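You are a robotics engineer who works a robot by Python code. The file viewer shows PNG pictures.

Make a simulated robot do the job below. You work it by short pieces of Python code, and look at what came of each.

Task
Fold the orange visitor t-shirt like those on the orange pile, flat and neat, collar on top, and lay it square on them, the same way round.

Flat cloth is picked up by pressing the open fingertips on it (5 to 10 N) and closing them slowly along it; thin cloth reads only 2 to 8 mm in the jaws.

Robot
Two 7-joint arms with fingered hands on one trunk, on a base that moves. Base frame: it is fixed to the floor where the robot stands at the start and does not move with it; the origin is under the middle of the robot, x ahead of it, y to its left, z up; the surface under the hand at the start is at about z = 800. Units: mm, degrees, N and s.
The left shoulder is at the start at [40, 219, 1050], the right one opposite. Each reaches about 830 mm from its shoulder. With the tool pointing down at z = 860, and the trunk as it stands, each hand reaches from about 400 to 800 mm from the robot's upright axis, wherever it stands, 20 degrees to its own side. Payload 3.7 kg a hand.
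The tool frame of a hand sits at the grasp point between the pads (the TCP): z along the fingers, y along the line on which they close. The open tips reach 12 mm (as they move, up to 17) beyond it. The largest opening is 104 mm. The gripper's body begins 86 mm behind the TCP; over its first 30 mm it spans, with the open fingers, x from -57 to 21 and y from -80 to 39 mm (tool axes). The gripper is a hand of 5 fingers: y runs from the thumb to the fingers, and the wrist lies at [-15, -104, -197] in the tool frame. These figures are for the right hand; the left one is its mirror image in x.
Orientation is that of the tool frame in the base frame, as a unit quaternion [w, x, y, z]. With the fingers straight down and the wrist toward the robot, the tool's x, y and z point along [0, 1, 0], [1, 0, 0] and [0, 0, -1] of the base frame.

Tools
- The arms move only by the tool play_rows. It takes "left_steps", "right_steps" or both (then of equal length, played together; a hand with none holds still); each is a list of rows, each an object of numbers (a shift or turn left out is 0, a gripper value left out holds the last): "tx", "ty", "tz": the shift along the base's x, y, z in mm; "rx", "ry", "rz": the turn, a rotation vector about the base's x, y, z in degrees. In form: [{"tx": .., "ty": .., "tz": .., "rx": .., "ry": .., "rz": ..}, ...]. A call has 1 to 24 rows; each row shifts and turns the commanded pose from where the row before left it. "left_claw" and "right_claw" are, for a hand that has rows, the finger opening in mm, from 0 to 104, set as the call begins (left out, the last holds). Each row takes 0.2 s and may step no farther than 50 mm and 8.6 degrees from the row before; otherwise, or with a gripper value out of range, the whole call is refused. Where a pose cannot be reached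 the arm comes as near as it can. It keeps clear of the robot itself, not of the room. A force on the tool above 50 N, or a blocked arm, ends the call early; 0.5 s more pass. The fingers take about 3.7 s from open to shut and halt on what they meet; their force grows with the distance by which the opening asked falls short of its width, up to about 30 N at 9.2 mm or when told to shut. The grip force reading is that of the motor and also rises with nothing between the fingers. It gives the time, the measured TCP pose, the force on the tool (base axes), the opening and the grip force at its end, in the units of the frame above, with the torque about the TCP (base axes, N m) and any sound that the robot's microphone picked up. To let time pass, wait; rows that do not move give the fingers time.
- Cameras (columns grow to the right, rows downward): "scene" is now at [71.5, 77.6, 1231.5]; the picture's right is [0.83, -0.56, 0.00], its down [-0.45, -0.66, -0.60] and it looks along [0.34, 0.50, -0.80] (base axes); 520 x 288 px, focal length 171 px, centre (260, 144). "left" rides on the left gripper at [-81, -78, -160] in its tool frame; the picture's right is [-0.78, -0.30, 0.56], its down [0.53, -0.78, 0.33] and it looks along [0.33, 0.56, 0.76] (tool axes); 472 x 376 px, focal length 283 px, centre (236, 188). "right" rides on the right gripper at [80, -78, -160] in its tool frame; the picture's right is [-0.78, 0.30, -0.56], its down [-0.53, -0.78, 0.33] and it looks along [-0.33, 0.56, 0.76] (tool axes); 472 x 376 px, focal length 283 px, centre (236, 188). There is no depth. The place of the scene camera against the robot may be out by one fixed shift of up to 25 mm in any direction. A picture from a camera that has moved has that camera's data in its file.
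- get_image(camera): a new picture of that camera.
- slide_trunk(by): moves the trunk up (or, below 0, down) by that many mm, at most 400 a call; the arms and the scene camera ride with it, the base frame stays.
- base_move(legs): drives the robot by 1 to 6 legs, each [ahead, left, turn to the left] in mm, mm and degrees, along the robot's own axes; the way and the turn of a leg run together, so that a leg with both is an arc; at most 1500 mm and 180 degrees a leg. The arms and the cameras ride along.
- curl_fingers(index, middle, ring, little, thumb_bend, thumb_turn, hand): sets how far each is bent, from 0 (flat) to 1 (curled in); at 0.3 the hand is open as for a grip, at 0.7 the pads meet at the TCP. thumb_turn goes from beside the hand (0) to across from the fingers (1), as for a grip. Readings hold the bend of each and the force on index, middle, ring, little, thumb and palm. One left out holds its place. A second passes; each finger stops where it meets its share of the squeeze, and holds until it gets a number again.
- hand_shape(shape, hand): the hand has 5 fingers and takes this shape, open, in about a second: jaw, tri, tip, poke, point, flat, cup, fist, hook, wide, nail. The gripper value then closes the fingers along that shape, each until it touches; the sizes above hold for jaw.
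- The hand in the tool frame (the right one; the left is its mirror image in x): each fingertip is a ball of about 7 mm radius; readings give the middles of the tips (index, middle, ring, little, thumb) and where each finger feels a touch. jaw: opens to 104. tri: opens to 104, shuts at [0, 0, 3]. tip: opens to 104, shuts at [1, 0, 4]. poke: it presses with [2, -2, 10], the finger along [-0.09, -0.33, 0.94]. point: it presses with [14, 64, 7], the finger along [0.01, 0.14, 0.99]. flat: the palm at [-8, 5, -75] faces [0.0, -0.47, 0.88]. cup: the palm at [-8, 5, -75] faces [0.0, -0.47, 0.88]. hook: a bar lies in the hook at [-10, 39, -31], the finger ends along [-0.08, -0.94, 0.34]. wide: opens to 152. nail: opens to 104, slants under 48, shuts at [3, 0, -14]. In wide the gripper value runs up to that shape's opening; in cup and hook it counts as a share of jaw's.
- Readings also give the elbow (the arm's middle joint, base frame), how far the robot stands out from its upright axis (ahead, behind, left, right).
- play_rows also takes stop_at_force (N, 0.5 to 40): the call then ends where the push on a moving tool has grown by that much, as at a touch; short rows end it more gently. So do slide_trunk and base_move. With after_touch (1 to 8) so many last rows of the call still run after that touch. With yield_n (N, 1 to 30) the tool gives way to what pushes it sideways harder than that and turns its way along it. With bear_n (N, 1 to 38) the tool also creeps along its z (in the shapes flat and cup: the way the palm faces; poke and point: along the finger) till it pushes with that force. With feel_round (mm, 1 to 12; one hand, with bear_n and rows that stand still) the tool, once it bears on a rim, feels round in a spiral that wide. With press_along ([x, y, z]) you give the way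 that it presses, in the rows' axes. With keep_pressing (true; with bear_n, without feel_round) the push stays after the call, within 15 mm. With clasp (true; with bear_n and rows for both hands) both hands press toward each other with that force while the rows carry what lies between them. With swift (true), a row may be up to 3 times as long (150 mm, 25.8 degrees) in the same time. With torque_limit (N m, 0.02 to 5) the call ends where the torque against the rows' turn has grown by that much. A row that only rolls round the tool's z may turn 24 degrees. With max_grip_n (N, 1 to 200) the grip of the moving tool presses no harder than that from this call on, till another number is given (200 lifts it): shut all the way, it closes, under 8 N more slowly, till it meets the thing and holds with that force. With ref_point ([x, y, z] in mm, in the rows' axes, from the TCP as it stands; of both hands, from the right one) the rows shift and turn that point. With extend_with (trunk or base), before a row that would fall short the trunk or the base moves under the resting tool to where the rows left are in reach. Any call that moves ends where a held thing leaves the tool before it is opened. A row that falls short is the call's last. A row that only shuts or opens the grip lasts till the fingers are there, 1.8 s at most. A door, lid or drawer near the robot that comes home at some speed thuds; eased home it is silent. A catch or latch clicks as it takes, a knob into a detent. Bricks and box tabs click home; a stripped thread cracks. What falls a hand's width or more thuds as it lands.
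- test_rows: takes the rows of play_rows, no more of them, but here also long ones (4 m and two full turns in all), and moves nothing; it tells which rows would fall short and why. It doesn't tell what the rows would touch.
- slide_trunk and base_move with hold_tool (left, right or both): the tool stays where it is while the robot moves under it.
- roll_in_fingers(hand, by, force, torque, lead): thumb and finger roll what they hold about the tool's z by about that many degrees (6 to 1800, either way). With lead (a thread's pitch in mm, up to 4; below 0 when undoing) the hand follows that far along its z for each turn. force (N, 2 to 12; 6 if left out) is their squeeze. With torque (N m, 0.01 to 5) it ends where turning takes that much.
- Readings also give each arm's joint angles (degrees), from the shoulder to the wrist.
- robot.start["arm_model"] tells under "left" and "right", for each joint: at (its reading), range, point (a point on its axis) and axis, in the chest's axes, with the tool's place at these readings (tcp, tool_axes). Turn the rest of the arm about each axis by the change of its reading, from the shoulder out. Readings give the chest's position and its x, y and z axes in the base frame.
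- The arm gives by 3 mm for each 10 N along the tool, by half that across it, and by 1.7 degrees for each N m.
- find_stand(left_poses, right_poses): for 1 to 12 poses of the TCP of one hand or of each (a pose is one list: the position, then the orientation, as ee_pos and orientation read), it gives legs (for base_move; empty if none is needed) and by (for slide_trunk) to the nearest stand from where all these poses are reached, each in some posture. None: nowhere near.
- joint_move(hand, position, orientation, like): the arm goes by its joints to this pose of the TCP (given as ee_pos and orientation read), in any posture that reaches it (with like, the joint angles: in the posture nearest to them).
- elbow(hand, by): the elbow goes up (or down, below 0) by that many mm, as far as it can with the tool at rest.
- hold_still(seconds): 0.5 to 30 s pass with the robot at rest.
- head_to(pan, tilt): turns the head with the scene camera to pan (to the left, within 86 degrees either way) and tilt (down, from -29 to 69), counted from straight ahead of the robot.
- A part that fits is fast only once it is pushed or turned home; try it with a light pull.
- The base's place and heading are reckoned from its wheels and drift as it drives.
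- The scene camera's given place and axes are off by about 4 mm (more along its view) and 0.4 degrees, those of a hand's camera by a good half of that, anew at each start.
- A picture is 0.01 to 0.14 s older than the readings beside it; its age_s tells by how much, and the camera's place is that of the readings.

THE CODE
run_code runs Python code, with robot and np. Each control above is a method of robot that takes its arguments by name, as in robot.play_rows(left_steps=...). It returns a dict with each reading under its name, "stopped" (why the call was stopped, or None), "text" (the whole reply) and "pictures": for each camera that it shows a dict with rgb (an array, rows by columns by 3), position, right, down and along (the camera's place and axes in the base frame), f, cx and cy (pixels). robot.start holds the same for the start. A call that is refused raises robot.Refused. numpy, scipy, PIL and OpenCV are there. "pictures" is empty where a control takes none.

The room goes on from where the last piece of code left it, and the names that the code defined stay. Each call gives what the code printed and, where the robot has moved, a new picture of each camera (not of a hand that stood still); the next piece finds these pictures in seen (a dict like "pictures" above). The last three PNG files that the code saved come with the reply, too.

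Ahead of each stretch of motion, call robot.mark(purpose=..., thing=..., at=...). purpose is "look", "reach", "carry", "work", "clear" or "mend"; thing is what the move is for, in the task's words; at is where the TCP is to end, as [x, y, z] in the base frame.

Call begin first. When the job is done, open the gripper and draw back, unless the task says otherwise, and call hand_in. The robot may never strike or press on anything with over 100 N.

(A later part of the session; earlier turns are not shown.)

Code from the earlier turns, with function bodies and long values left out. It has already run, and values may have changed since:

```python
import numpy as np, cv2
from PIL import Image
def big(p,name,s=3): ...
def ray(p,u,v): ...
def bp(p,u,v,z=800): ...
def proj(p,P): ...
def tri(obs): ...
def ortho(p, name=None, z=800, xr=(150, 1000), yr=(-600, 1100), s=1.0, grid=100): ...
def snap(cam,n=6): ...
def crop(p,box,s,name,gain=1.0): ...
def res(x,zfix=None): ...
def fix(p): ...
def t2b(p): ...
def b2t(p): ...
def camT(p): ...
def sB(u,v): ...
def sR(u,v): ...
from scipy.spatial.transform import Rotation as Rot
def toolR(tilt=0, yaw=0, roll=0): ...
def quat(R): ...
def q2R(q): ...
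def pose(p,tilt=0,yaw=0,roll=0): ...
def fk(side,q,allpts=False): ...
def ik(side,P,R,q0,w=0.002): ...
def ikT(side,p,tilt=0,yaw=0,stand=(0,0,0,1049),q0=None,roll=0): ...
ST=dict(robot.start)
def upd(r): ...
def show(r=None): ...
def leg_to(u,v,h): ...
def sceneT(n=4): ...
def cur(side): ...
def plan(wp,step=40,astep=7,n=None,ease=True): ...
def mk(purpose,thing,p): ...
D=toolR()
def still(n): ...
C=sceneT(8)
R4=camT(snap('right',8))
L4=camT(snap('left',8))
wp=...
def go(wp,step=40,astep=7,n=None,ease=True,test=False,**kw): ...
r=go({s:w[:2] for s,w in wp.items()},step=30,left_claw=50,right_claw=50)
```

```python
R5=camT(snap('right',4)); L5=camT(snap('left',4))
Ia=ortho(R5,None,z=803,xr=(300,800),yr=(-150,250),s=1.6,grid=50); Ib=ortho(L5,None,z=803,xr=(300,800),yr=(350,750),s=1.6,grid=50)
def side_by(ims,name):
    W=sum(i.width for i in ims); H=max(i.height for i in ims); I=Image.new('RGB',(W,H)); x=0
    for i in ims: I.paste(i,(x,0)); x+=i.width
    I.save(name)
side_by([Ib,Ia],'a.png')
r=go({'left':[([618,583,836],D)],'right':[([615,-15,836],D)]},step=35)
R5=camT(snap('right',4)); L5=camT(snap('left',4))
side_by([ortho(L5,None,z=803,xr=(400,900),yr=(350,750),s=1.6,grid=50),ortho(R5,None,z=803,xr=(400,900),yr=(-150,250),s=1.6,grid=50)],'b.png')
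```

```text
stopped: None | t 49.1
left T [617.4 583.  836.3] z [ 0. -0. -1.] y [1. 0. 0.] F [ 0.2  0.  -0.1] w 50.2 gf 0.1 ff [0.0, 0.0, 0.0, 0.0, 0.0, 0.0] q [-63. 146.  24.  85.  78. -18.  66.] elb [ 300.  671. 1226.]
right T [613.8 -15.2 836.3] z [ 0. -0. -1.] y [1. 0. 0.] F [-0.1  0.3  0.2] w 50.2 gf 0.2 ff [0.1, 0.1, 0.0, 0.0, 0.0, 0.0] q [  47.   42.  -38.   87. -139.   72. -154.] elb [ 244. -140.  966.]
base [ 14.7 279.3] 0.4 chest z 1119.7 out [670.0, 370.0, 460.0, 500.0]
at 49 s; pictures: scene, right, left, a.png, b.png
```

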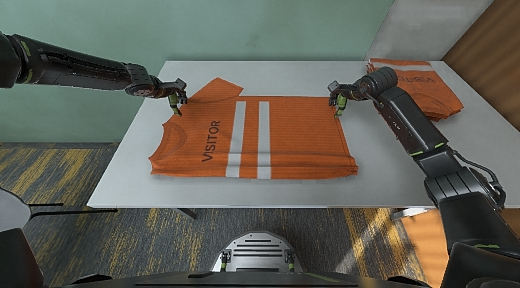

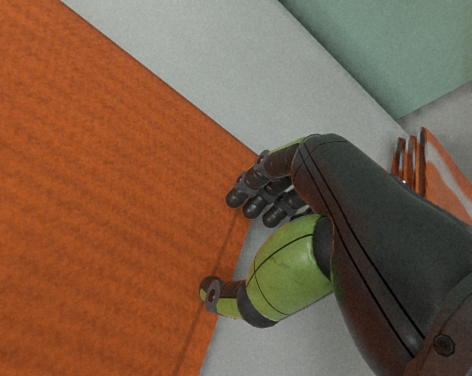

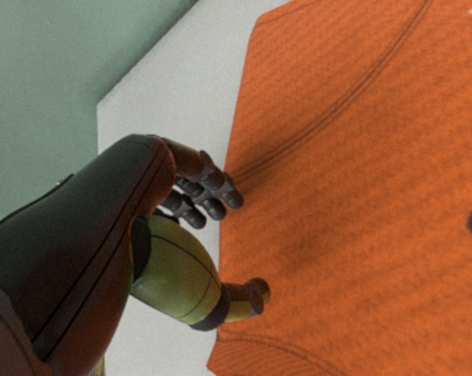

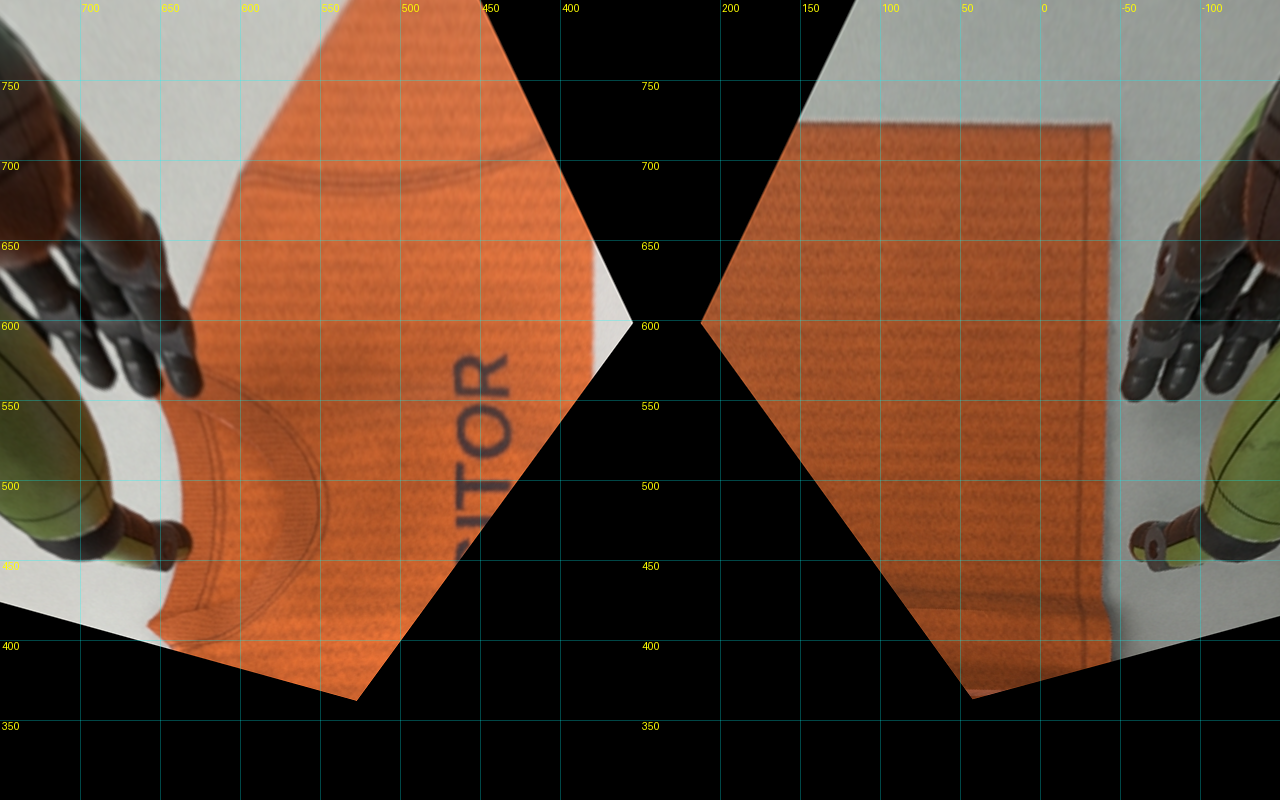

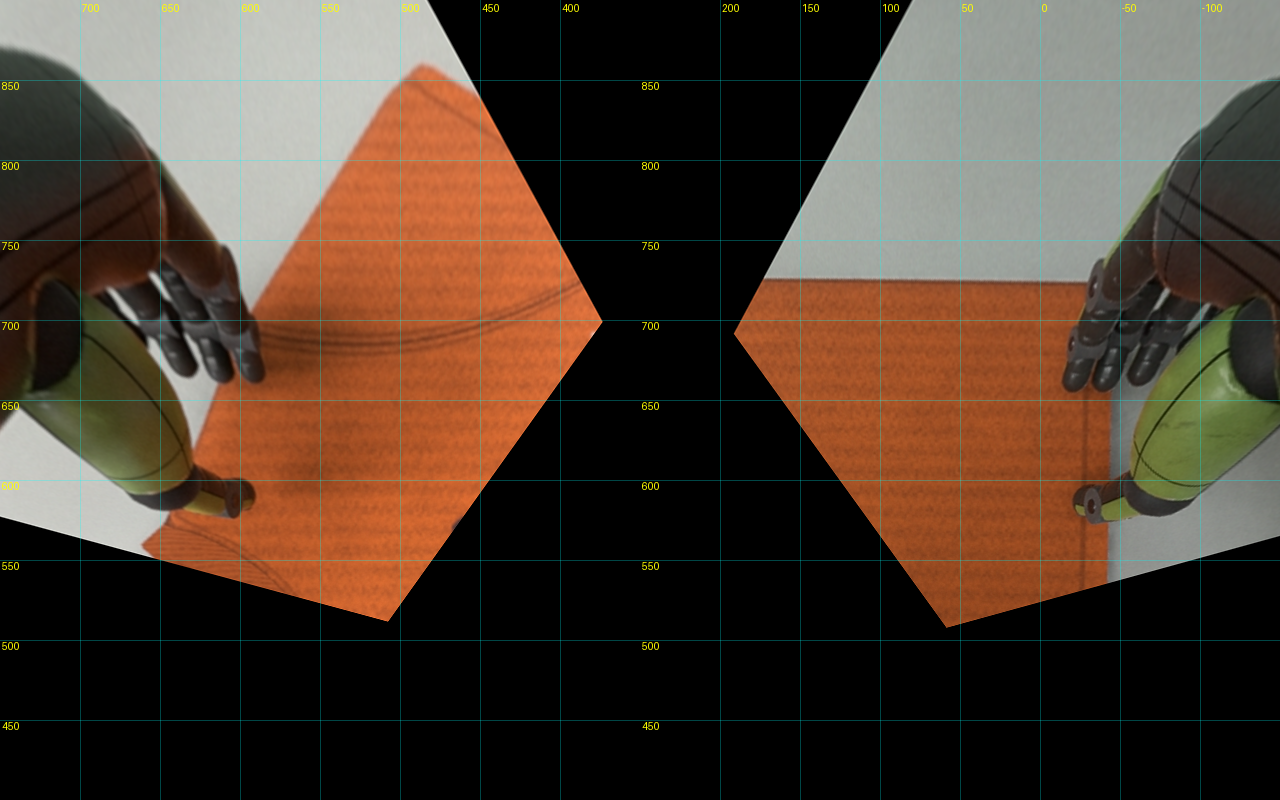

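```python
r=go({'left':[([622,587,816],D)],'right':[([615,-15,816],D)]},n=2,ease=False)
r=robot.play_rows(left_steps=still(4),right_steps=still(4),bear_n=7); show(r)
def row(d): 
    d=t2b(d); return dict(tx=float(d[0]),ty=float(d[1]),tz=float(d[2]))
r=robot.play_rows(left_steps=[row([-2.0,0,0])]*9+still(1),right_steps=[row([-1.4,0,0])]*9+still(1),left_claw=0,right_claw=0,bear_n=7); show(r)
print(ST['left_fingertips'],ST['right_fingertips'])
big(snap('left',2),'a.png',2); big(snap('right',2),'b.png',2); C=sceneT(2); big(C,'c.png',3)
```

```text
stopped: None | t 50.6
left T [620.8 586.5 819.4] z [-0.    0.01 -1.  ] y [ 1.   -0.01 -0.  ] F [ 0.1 -0.   0.4] w 50.2 gf 0.0 ff [0.1, 0.0, 0.1, 0.0, 0.0, 0.0] q [-66. 146.  25.  83.  75. -18.  67.] elb [ 305.  673. 1211.]
right T [614.7 -15.1 816.2] z [-0. -0. -1.] y [ 1.  0. -0.] F [-0.3  0.2  0.2] w 50.2 gf 0.0 ff [0.0, 0.0, 0.0, 0.0, 0.0, 0.0] q [  46.   42.  -38.   86. -140.   70. -154.] elb [ 241. -138.  960.]
base [ 14.7 279.3] 0.4 chest z 1119.5 out [680.0, 370.0, 460.0, 500.0]
stopped: None | t 51.5
left T [619.6 586.8 816.5] z [-0.    0.01 -1.  ] y [ 1.   -0.01 -0.  ] F [0.4 0.1 0.2] w 50.2 gf 0.1 ff [0.1, 0.1, 0.1, 0.0, 0.1, 0.0] q [-67. 146.  26.  83.  74. -18.  68.] elb [ 305.  673. 1209.]
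right T [615.1 -15.1 811.7] z [ 0. -0. -1.] y [1. 0. 0.] F [ 0.2 -0.2  1.9] w 50.2 gf 0.1 ff [0.0, 0.0, 0.0, 0.0, 0.1, 0.0] q [  45.   42.  -39.   85. -140.   69. -154.] elb [ 240. -138.  958.]
base [ 14.7 279.3] 0.4 chest z 1119.5 out [680.0, 370.0, 460.0, 500.0]
stopped: None | t 54.0
left T [600.9 586.7 812.4] z [ 0.    0.01 -1.  ] y [ 1.   -0.01  0.  ] F [ 0.1 -0.   0. ] w 0.0 gf 30.3 ff [0.0, 0.0, 0.1, 0.1, 0.0, 0.0] q [-66. 142.  27.  88.  64. -21.  74.] elb [ 294.  688. 1207.]
right T [603.2 -14.4 811.8] z [ 0. -0. -1.] y [1. 0. 0.] F [ 0.3 -0.   6.6] w 0.0 gf 30.2 ff [0.0, 0.0, 0.0, 0.0, 0.1, 0.0] q [  44.   43.  -38.   88. -140.   69. -152.] elb [ 231. -144.  957.]
base [ 14.8 279.3] 0.4 chest z 1119.5 out [640.0, 370.0, 480.0, 500.0]
[[-5.6, 3.3, 3.1], [11.0, 1.8, 3.1], [27.4, 4.0, 2.1], [43.0, 6.0, -11.9], [0.6, -4.4, 1.6]] [[7.9, 1.9, 3.9], [-11.2, 3.5, 3.8], [-27.5, -0.3, 0.5], [-41.9, 2.3, -11.9], [0.5, -12.2, 3.2]]
at 55 s; pictures: scene, right, left, a.png, b.png, c.png
```

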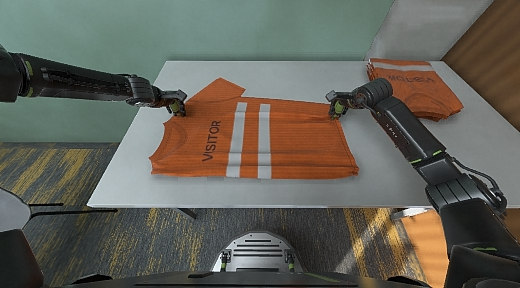

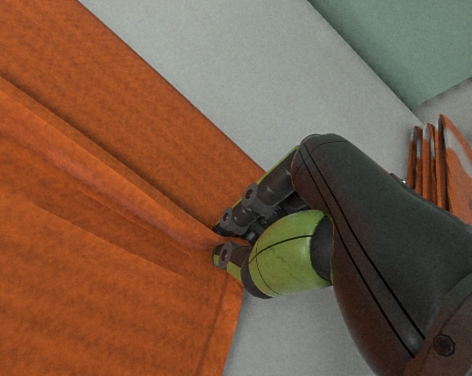

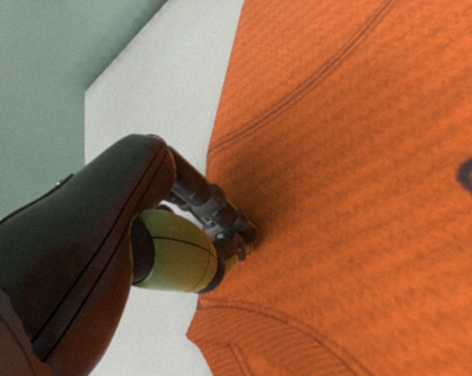

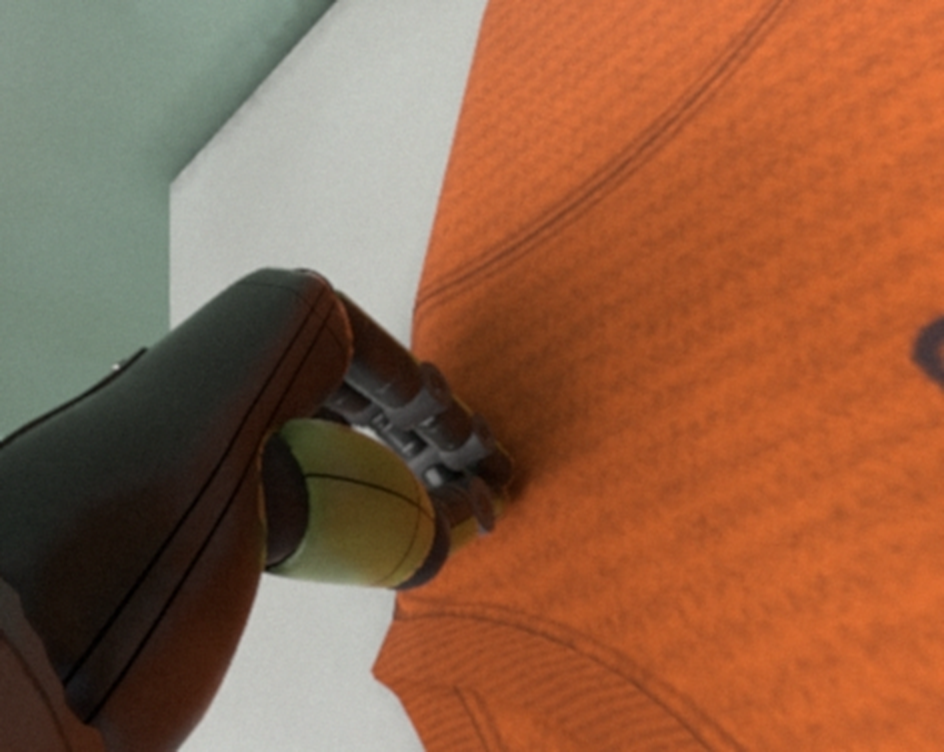

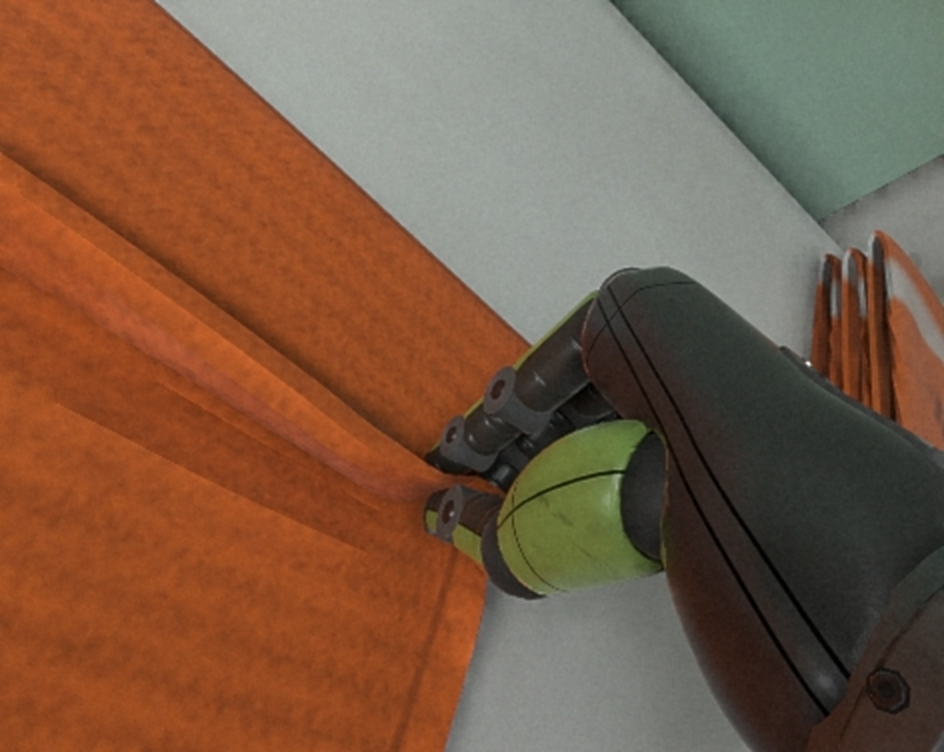

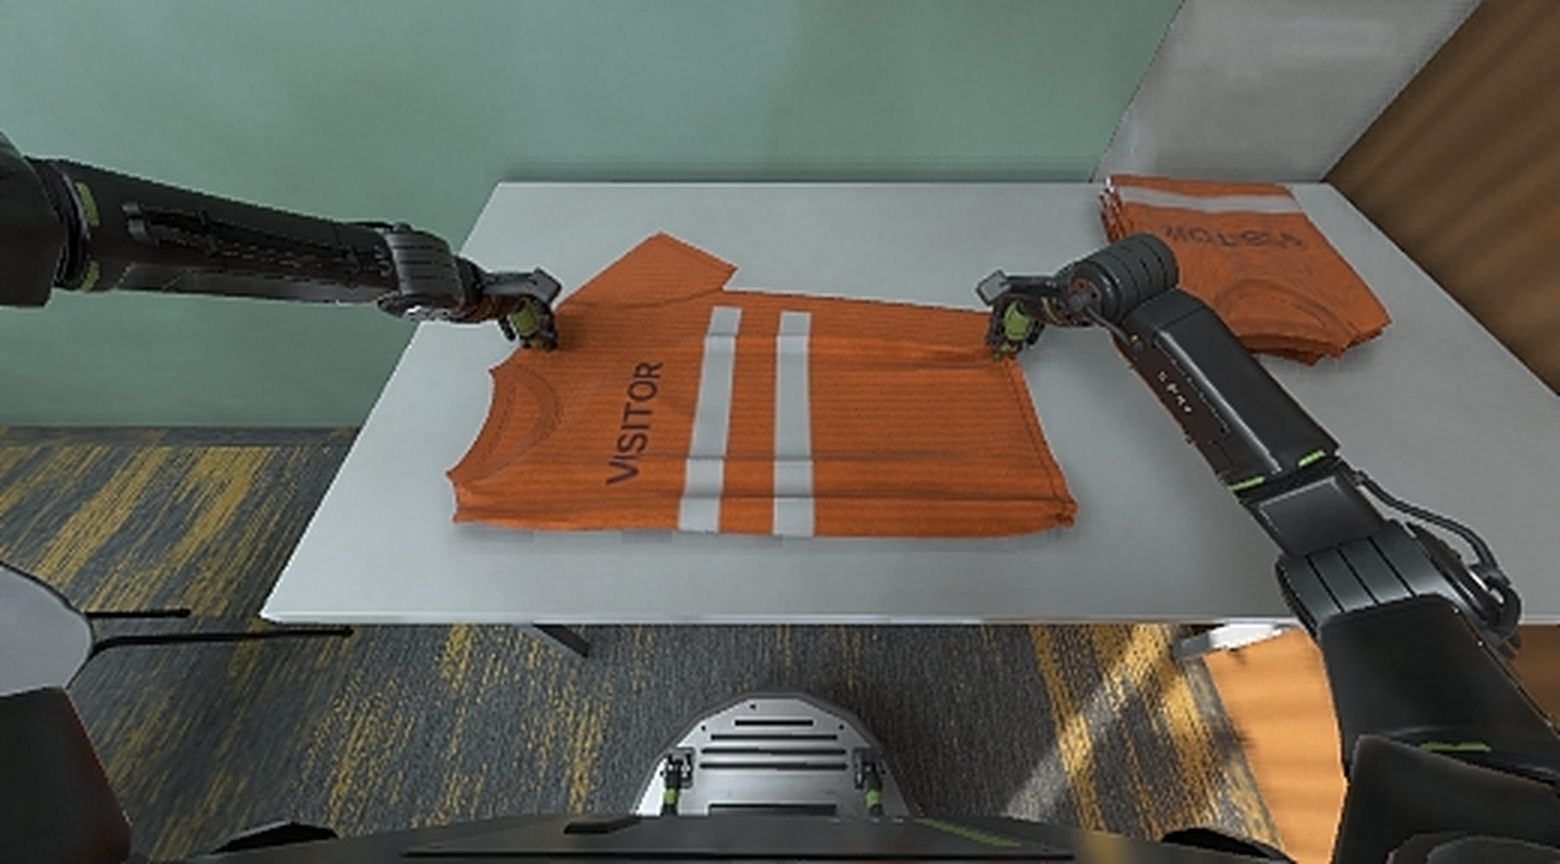

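```python
def stand_now():
    x,y,h=ST['robot x, y, heading']; c=b2t(ST['chest position']); return (c[0],c[1],h-18.6,c[2])
def fkT(side,q,stand=None):
    st=stand or stand_now(); Rb=Rot.from_euler('z',st[2],degrees=True).as_matrix(); o=np.array([st[0],st[1],st[3]])
    P,R,pts=fk(side,q,True); return Rb@P+o,Rb@R,[Rb@p+o for p in pts]
q0=np.array(ST['left_joint angles']); print(fkT('left',q0)[0].round())
qa,e=ikT('left',[600,590,880],0,0,stand_now(),q0); print(qa.round(),e)
for like in ([85,48,85,85,135,-55,135],[60,45,55,88,138,-65,150],[105,42,110,85,120,-45,125]):
    qb,e=ikT('left',[620,587,880],0,0,stand_now(),np.array(like,float)); print('target',qb.round(),e)
    for t in np.linspace(0,1,6):
        P,R,pts=fkT('left',qa+(qb-qa)*t); print('  ',P.round(),R[:,2].round(2),pts[3].round())
```

```text
[599. 587. 815.]
[-57. 140.  28.  91.  81. -25.  58.] 0.00011321244003955154
target [ 53.  42. -39.  85.  45. -76.  25.] 0.00012628350737099706
   [600. 590. 880.] [ 0.  0. -1.] [ 270.  698. 1241.]
   [557. 806. 962.] [ 0.09  0.17 -0.98] [ 162.  771. 1245.]
   [478. 908. 937.] [ 0.05  0.15 -0.99] [  84.  811. 1176.]
   [467. 882. 857.] [ 0.    0.01 -1.  ] [  78.  813. 1073.]
   [536. 758. 821.] [-0.03 -0.08 -1.  ] [148. 776. 996.]
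   [620. 587. 880.] [ 0.  0. -1.] [256. 706. 989.]
target [ 56.  45. -44.  85.  47. -73.  27.] 0.00013546014496093007
   [600. 590. 880.] [ 0.  0. -1.] [ 270.  698. 1241.]
   [556. 807. 962.] [ 0.09  0.17 -0.98] [ 162.  770. 1247.]
   [477. 908. 937.] [ 0.06  0.14 -0.99] [  83.  810. 1180.]
   [467. 880. 857.] [ 0.01 -0.01 -1.  ] [  78.  814. 1080.]
   [536. 755. 821.] [-0.03 -0.09 -1.  ] [ 148.  780. 1006.]
   [620. 587. 880.] [ 0.  0. -1.] [ 255.  714. 1002.]
target [118. -12. 145.  85. 100.  33.  96.] 7.763795412266875e-05
   [600. 590. 880.] [ 0.  0. -1.] [ 270.  698. 1241.]
   [ 570.  665. 1404.] [ 0.8  -0.56 -0.24] [ 108.  793. 1228.]
   [  92.  902. 1588.] [ 0.23 -0.41  0.88] [  65.  815. 1083.]
   [-164. 1082. 1148.] [-0.85  0.11  0.52] [193. 753. 988.]
   [207. 975. 747.] [-0.73  0.29 -0.61] [ 344.  618. 1073.]
   [620. 587. 880.] [ 0.  0. -1.] [ 338.  447. 1251.]
at 55 s; pictures: none, as the robot has not moved
```

```python
for via in ([450,660,900],[420,650,900],[480,700,900]):
    qa=q0.copy()
    for t in np.linspace(0,1,12):
        qa,e=ikT('left',np.array([601,587,813])*(1-t)+np.array(via)*t,0,0,stand_now(),qa)
    print('via',via,qa.round(),e)
    qb,e=ikT('left',[620,587,885],0,0,stand_now(),np.array([70,48,-58,85,52,-68,35.])); print('target',qb.round(),e)
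    for t in np.linspace(0,1,6):
        P,R,pts=fkT('left',qa+(qb-qa)*t); print('  ',P.round(),R[:,2].round(2),pts[3].round())
```

```text
via [450, 660, 900] [-22. 128.  -8. 120.  61. -20.  70.] 1.7628697250839752e-05
target [ 66.  49. -60.  85.  54. -67.  32.] 5.984996342164212e-06
   [450. 660. 900.] [ 0.  0. -1.] [ 140.  752. 1292.]
   [461. 757. 915.] [ 0.12  0.03 -0.99] [  78.  796. 1233.]
   [469. 794. 888.] [ 0.14 -0.01 -0.99] [  62.  816. 1150.]
   [505. 765. 851.] [ 0.1  -0.08 -0.99] [  96.  811. 1075.]
   [563. 686. 845.] [ 0.04 -0.1  -0.99] [ 169.  782. 1033.]
   [620. 587. 885.] [ 0.  0. -1.] [ 255.  731. 1040.]
via [420, 650, 900] [-15. 124. -12. 126.  55. -24.  73.] 2.2588641146447878e-05
target [ 66.  49. -60.  85.  54. -67.  32.] 5.984996342164212e-06
   [420. 650. 900.] [ 0.  0. -1.] [ 113.  765. 1285.]
   [447. 731. 909.] [ 0.12  0.01 -0.99] [  67.  802. 1219.]
   [470. 763. 886.] [ 0.14 -0.02 -0.99] [  63.  817. 1139.]
   [510. 740. 857.] [ 0.11 -0.08 -0.99] [ 103.  809. 1070.]
   [566. 674. 851.] [ 0.05 -0.09 -1.  ] [ 174.  780. 1033.]
   [620. 587. 885.] [ 0.  0. -1.] [ 255.  731. 1040.]
via [480, 700, 900] [-29. 140. -14. 109.  70.  -1.  67.] 3.849028377799252e-05
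target [ 66.  49. -60.  85.  54. -67.  32.] 5.984996342164212e-06
   [480. 700. 900.] [ 0.  0. -1.] [ 185.  708. 1321.]
   [464. 816. 925.] [ 0.12  0.06 -0.99] [  98.  773. 1276.]
   [452. 856. 887.] [ 0.14  0.02 -0.99] [  57.  810. 1188.]
   [485. 814. 837.] [ 0.09 -0.07 -0.99] [  81.  815. 1095.]
   [554. 712. 829.] [ 0.03 -0.1  -0.99] [ 158.  788. 1037.]
   [620. 587. 885.] [ 0.  0. -1.] [ 255.  731. 1040.]
at 55 s; pictures: none, as the robot has not moved
```

```python
mk("mend","orange visitor t-shirt, far fold line at the shoulder",[621,587,812])
r=go({'left':[([590,590,850],D),([430,650,905],D)]},step=40,left_claw=50)
ps=pose([621,587,875])
r=robot.joint_move(hand='left',position=ps[:3],orientation=ps[3:],like=[66,49,-60,85,54,-67,32]); show(r)
L5=camT(snap('left',4)); ortho(L5,'a.png',z=803,xr=(400,900),yr=(350,750),s=1.6,grid=50)
```

```text
stopped: None | t 57.7
left T [430.3 650.2 904.8] z [ 0. -0. -1.] y [1. 0. 0.] F [0.1 0.1 0. ] w 49.8 gf 0.2 ff [0.1, 0.0, 0.0, 0.1, 0.1, 0.0] q [-12. 108.  -2. 125.  65. -41.  54.] elb [  90.  804. 1209.]
right T [602.5 -13.4 811.8] z [-0.  0. -1.] y [ 1.  0. -0.] F [-0.6  0.4  6.8] w 0.0 gf 29.7 ff [0.1, 0.0, 0.0, 0.0, 0.1, 0.0] q [  44.   43.  -39.   88. -140.   69. -152.] elb [ 232. -144.  957.]
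base [ 14.8 279.3] 0.4 chest z 1119.8 out [640.0, 370.0, 600.0, 500.0]
stopped: None | t 60.7
left T [621.4 587.  874.8] z [-0.01 -0.   -1.  ] y [ 1.    0.   -0.01] F [ 0.3 -0.1  0.2] w 49.8 gf 0.1 ff [0.1, 0.0, 0.1, 0.0, 0.1, 0.0] q [ 64.  49. -59.  85.  54. -67.  32.] elb [ 255.  731. 1034.]
right T [602.8 -13.4 811.7] z [-0.  0. -1.] y [ 1.  0. -0.] F [-0.9  0.9  7.3] w 0.0 gf 29.8 ff [0.1, 0.0, 0.1, 0.0, 0.2, 0.0] q [  44.   43.  -38.   88. -140.   69. -152.] elb [ 232. -144.  958.]
base [ 14.7 279.3] 0.4 chest z 1119.7 out [680.0, 370.0, 520.0, 500.0]
at 61 s; pictures: scene, left, a.png
```

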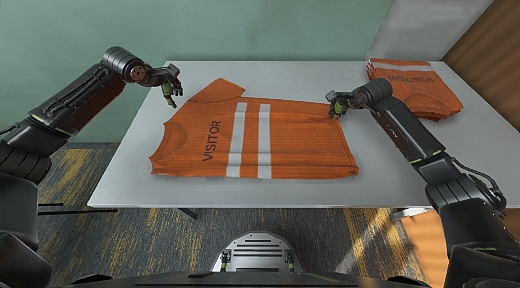

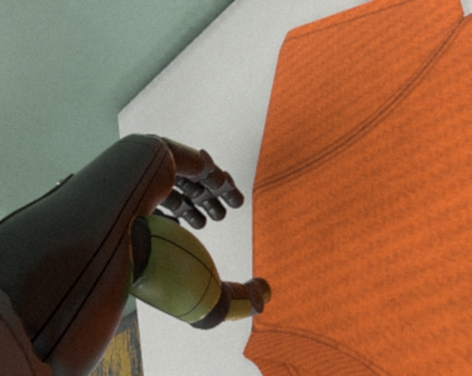

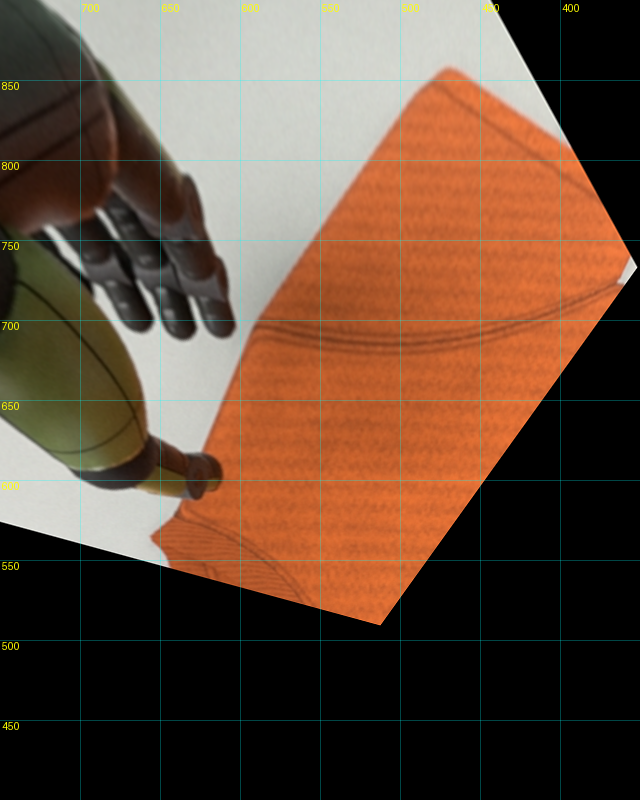

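```python
mk("reach","orange visitor t-shirt, far fold line at the shoulder",[625,582,811])
r=go({'left':[([625,582,815],D)]},step=25)
r=robot.play_rows(left_steps=still(5),bear_n=7); show(r)
if b2t(ST['left_force'])[2]>4:
    r=robot.play_rows(left_steps=[row([-2.0,0,0])]*9+still(1),left_claw=0,bear_n=7); show(r)
    print(ST['left_fingertips'])
big(snap('left',2),'a.png',2); C=sceneT(2); big(C,'c.png',3)
```

```text
stopped: None | t 61.9
left T [624.6 582.3 814.3] z [ 0.  0. -1.] y [1. 0. 0.] F [-0.1  0.1  0.2] w 49.8 gf 0.0 ff [0.0, 0.1, 0.0, 0.0, 0.0, 0.0] q [ 59.  47. -61.  82.  48. -60.  34.] elb [ 254.  722. 1009.]
right T [602.7 -13.4 811.8] z [-0.  0. -1.] y [ 1.  0. -0.] F [-0.5  1.   7.1] w 0.0 gf 30.4 ff [0.0, 0.0, 0.0, 0.0, 0.0, 0.0] q [  44.   43.  -38.   88. -140.   69. -152.] elb [ 232. -144.  958.]
base [ 14.7 279.3] 0.4 chest z 1119.7 out [680.0, 370.0, 520.0, 500.0]
stopped: None | t 63.4
left T [625.3 581.4 809.8] z [ 0.  0. -1.] y [1. 0. 0.] F [-0.9 -0.2  6.3] w 49.8 gf 0.0 ff [0.0, 0.0, 0.0, 0.0, 0.0, 0.1] q [ 58.  46. -61.  81.  48. -60.  34.] elb [ 253.  720. 1007.]
right T [602.6 -13.5 811.8] z [-0.  0. -1.] y [ 1.  0. -0.] F [0.3 1.5 7. ] w 0.0 gf 30.3 ff [0.0, 0.0, 0.0, 0.0, 0.0, 0.0] q [  44.   43.  -39.   88. -140.   69. -152.] elb [ 232. -143.  957.]
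base [ 14.7 279.3] 0.4 chest z 1119.8 out [680.0, 370.0, 510.0, 500.0]
stopped: None | t 66.0
left T [608.  580.8 810.2] z [ 0.01  0.   -1.  ] y [ 1.   -0.    0.01] F [ 0.4 -1.8  5.4] w 0.0 gf 29.4 ff [0.0, 0.0, 0.0, 0.0, 0.0, 0.1] q [ 56.  49. -60.  86.  47. -60.  37.] elb [ 241.  731. 1006.]
right T [602.7 -13.5 811.8] z [-0.  0. -1.] y [ 1.  0. -0.] F [-0.2  1.8  7.3] w 0.0 gf 30.2 ff [0.0, 0.1, 0.0, 0.1, 0.0, 0.0] q [  44.   43.  -39.   88. -140.   69. -152.] elb [ 233. -143.  957.]
base [ 14.7 279.3] 0.4 chest z 1119.8 out [640.0, 370.0, 520.0, 500.0]
[[-7.2, 2.3, 3.8], [12.0, 3.2, 4.2], [26.7, -0.5, -0.2], [42.3, 2.5, -11.4], [2.8, -9.9, 2.6]]
at 66 s; pictures: scene, left, a.png, c.png
```

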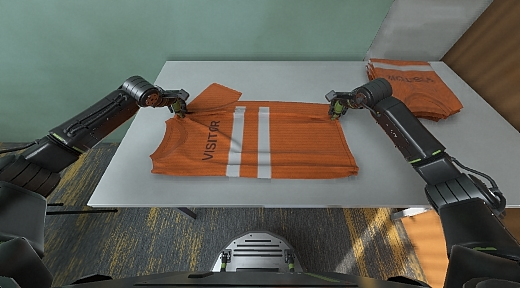

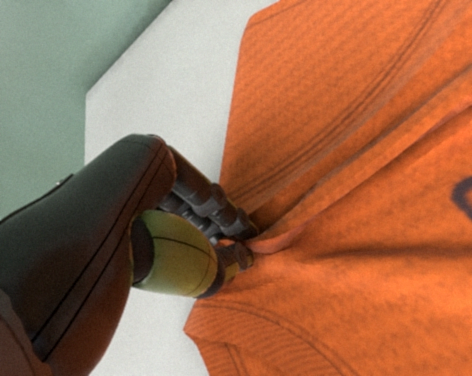

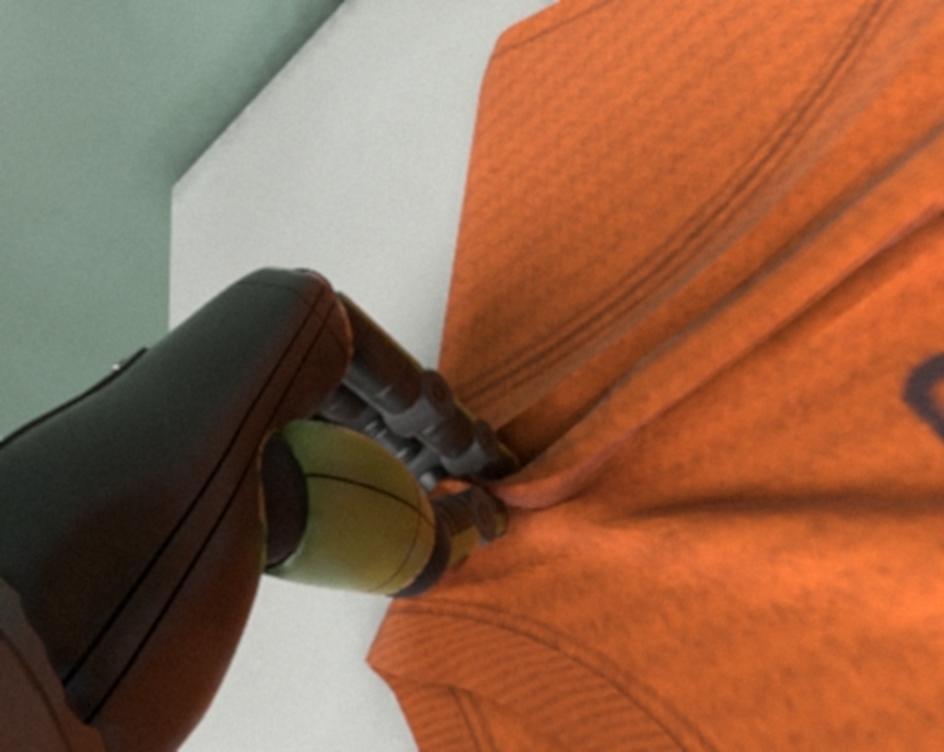

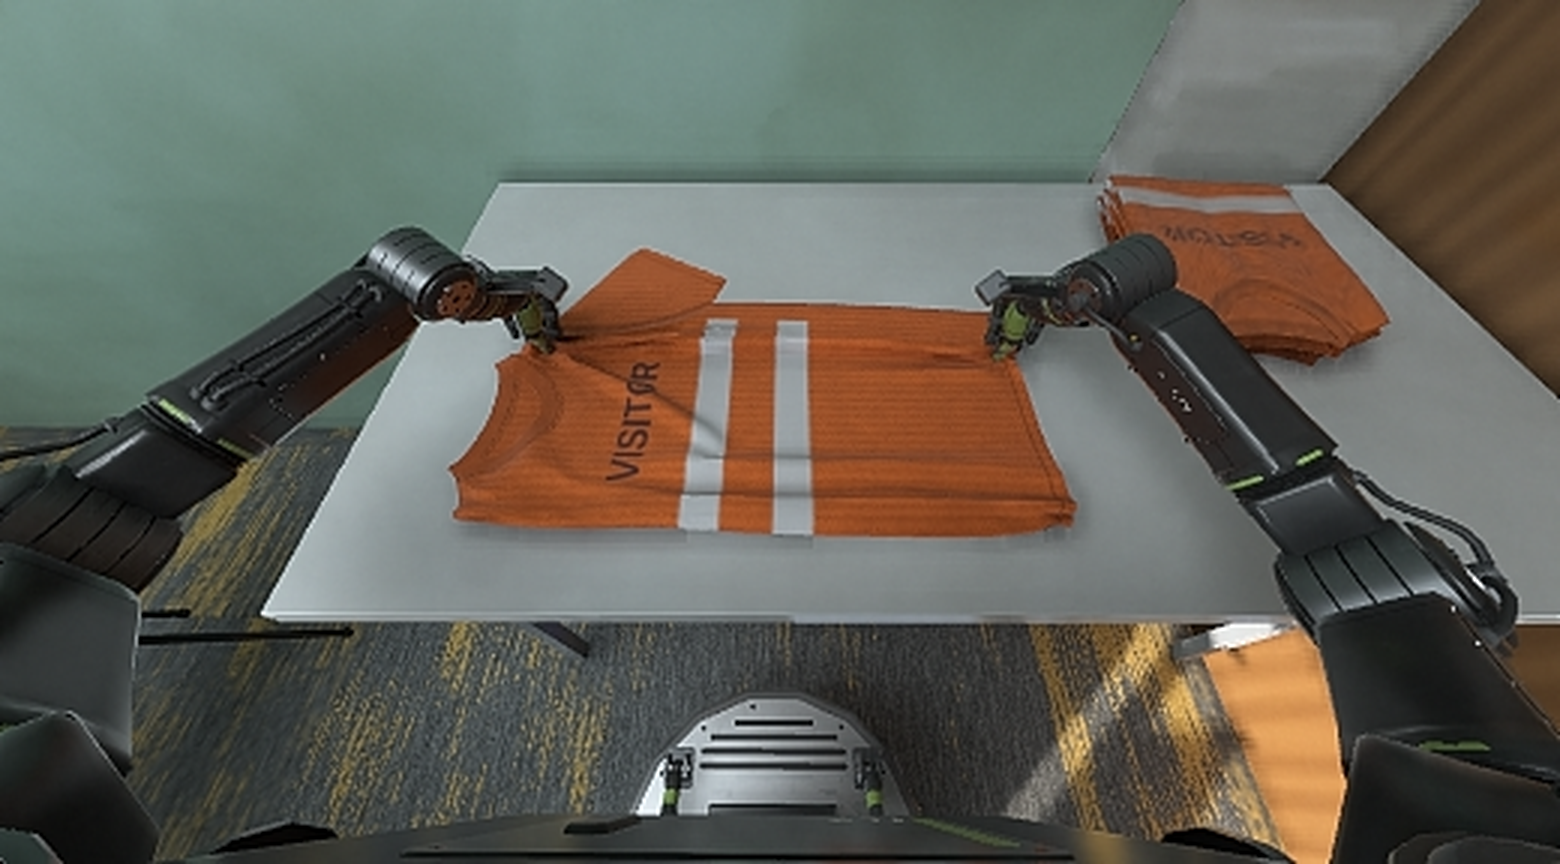

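```python
mk("work","fold the t-shirt's far side under",[352,-16,1050])
wp={'left':[([592,583,835],D),([475,587,945],D),([358,588,1052],D)],'right':[([587,-14,836],D),([470,-15,945],D),([353,-16,1052],D)]}
go(wp,step=22,test=True)
r=go({s:w[:2] for s,w in wp.items()},step=22)
big(snap('left',2),'a.png',2); big(snap('right',2),'b.png',2); C=sceneT(2); big(C,'c.png',3)
```

```text
17 rows: every row is in reach
left fingertips at the last pose, as now bent (base frame): [[155.0, 667.0, 1044.0], [148.0, 685.0, 1044.0], [141.0, 698.0, 1048.0], [138.0, 714.0, 1060.0], [141.0, 672.0, 1045.0]]
right fingertips at the last pose, as now bent (base frame): [[341.0, 104.0, 1044.0], [347.0, 85.0, 1044.0], [348.0, 70.0, 1047.0], [355.0, 57.0, 1060.0], [331.0, 92.0, 1045.0]]
stopped: None | t 69.3
left T [474.2 588.6 940.5] z [-0.01  0.   -1.  ] y [ 1.    0.   -0.01] F [ 0.1 -1.4  0. ] w 0.0 gf 30.0 ff [0.1, 0.1, 0.0, 0.0, 0.0, 0.0] q [ 60.  71. -51. 122.  61. -78.  46.] elb [ 160.  796. 1071.]
right T [470.6 -15.5 941.4] z [ 0.  0. -1.] y [ 1.   -0.01  0.  ] F [-0.   1.5 -0.2] w 0.0 gf 29.7 ff [0.0, 0.1, 0.0, 0.0, 0.0, 0.1] q [  42.   63.  -27.  124. -125.   88. -138.] elb [ 171. -213. 1016.]
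base [ 14.7 279.3] 0.4 chest z 1119.5 out [510.0, 370.0, 590.0, 580.0]
at 70 s; pictures: scene, right, left, a.png, b.png, c.png
```

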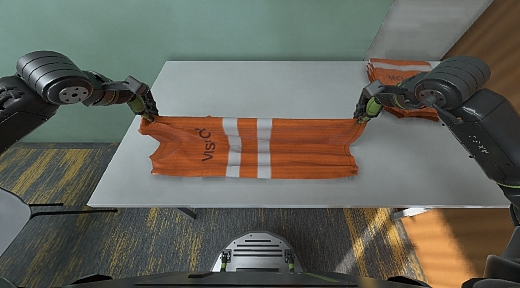

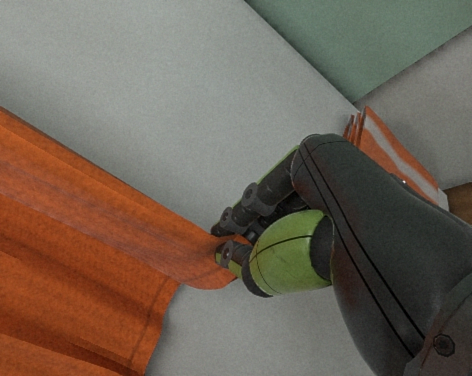

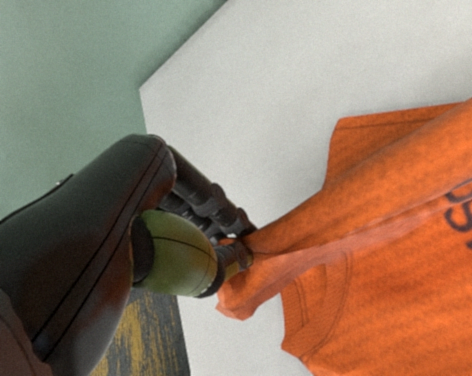

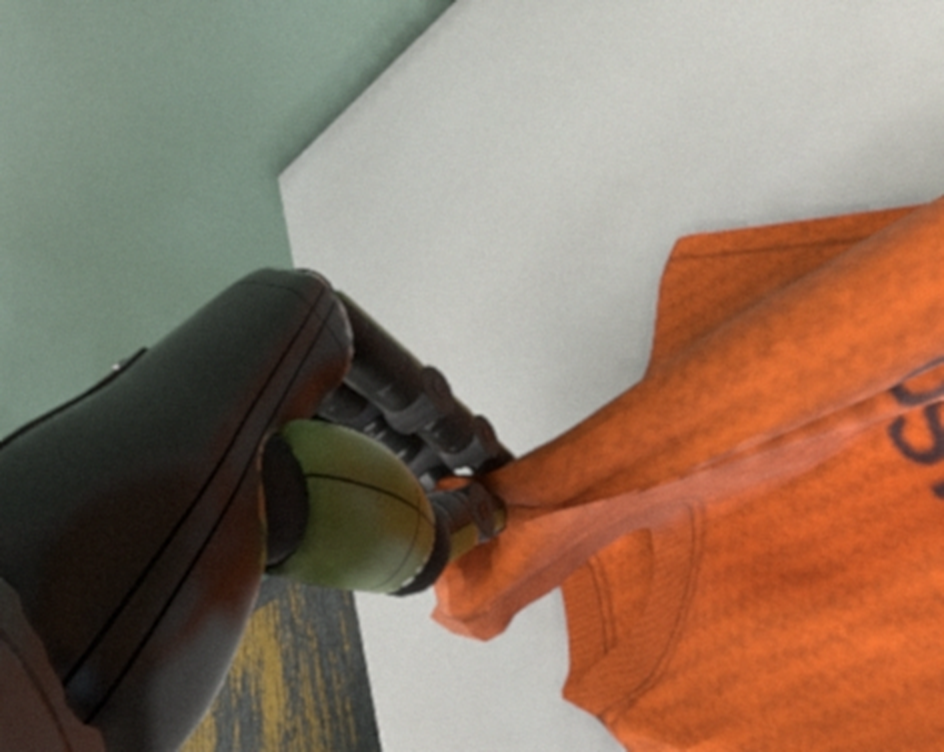

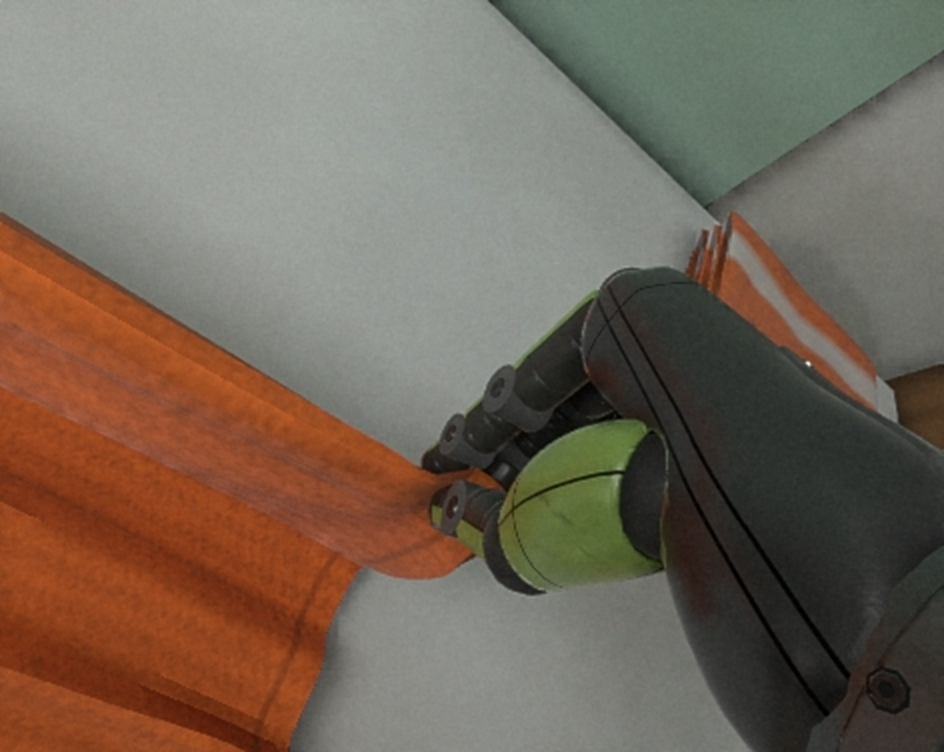

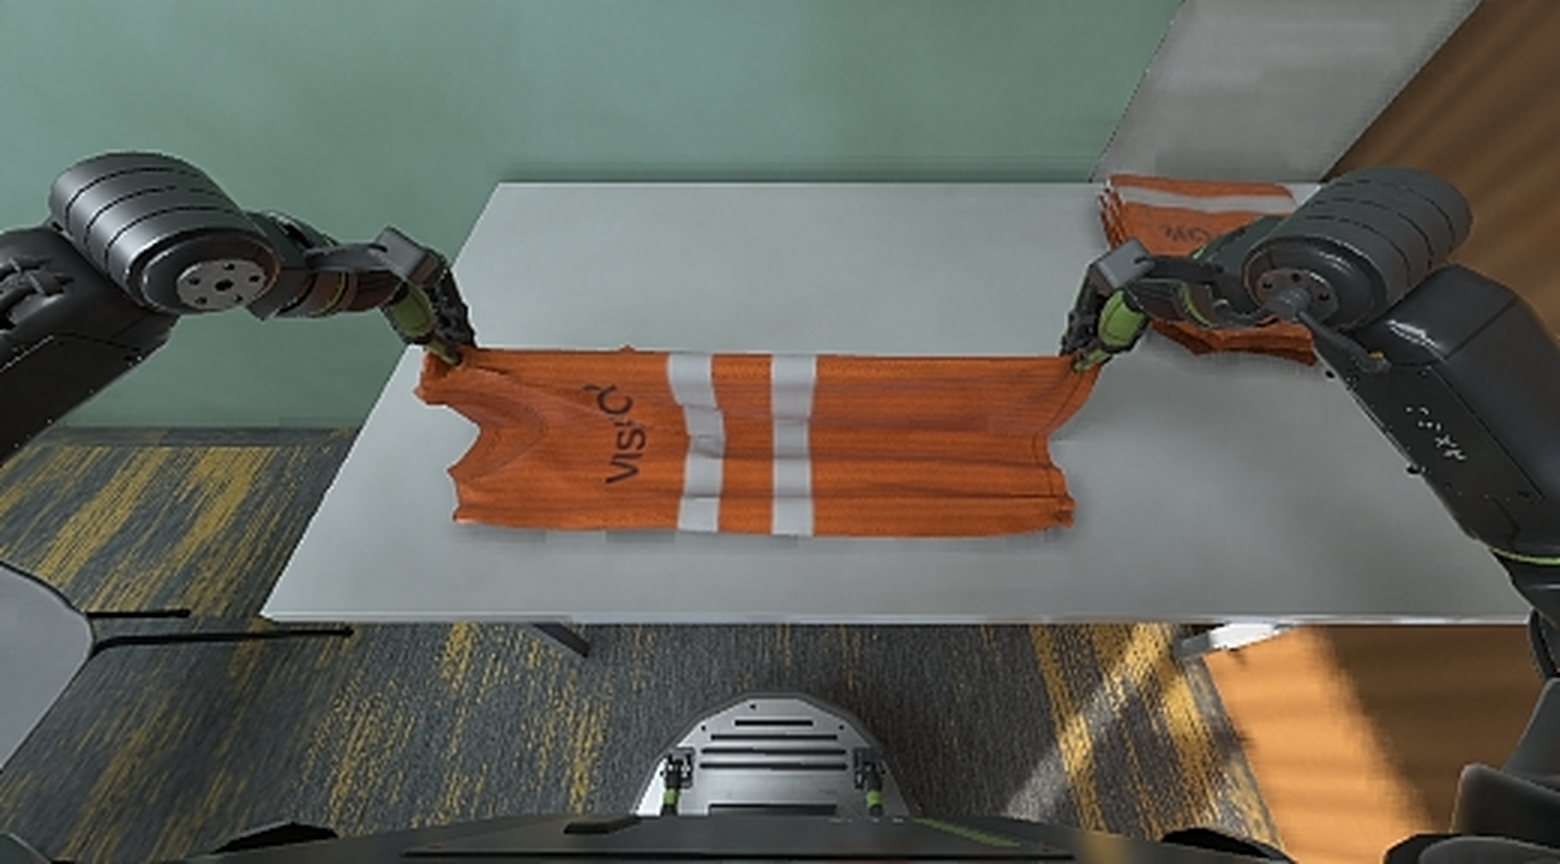

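```python
wp={'left':[([420,588,1000],D),([358,588,1052],D)],'right':[([416,-16,1000],D),([353,-16,1052],D)]}
r=go(wp,step=22)
big(snap('left',2),'a.png',2); big(snap('right',2),'b.png',2); C=sceneT(2); big(C,'c.png',3)
```

```text
stopped: None | t 72.9
left T [ 357.5  587.3 1051.9] z [ 0.  0. -1.] y [ 1. -0.  0.] F [ 0.1 -1.3 -0.4] w 0.0 gf 29.9 ff [0.1, 0.1, 0.0, 0.1, 0.0, 0.0] q [ 72.  84. -37. 138.  85. -92.  50.] elb [  97.  817. 1122.]
right T [ 351.6  -16.4 1052.2] z [-0. -0. -1.] y [ 1. -0. -0.] F [ 0.2  1.8 -0.2] w 0.0 gf 29.8 ff [0.1, 0.0, 0.1, 0.0, 0.0, 0.0] q [  54.   78.  -14.  139.  -96.  101. -128.] elb [ 124. -245. 1093.]
base [ 14.7 279.3] 0.4 chest z 1119.5 out [390.0, 370.0, 600.0, 600.0]
at 74 s; pictures: scene, right, left, a.png, b.png, c.png
```

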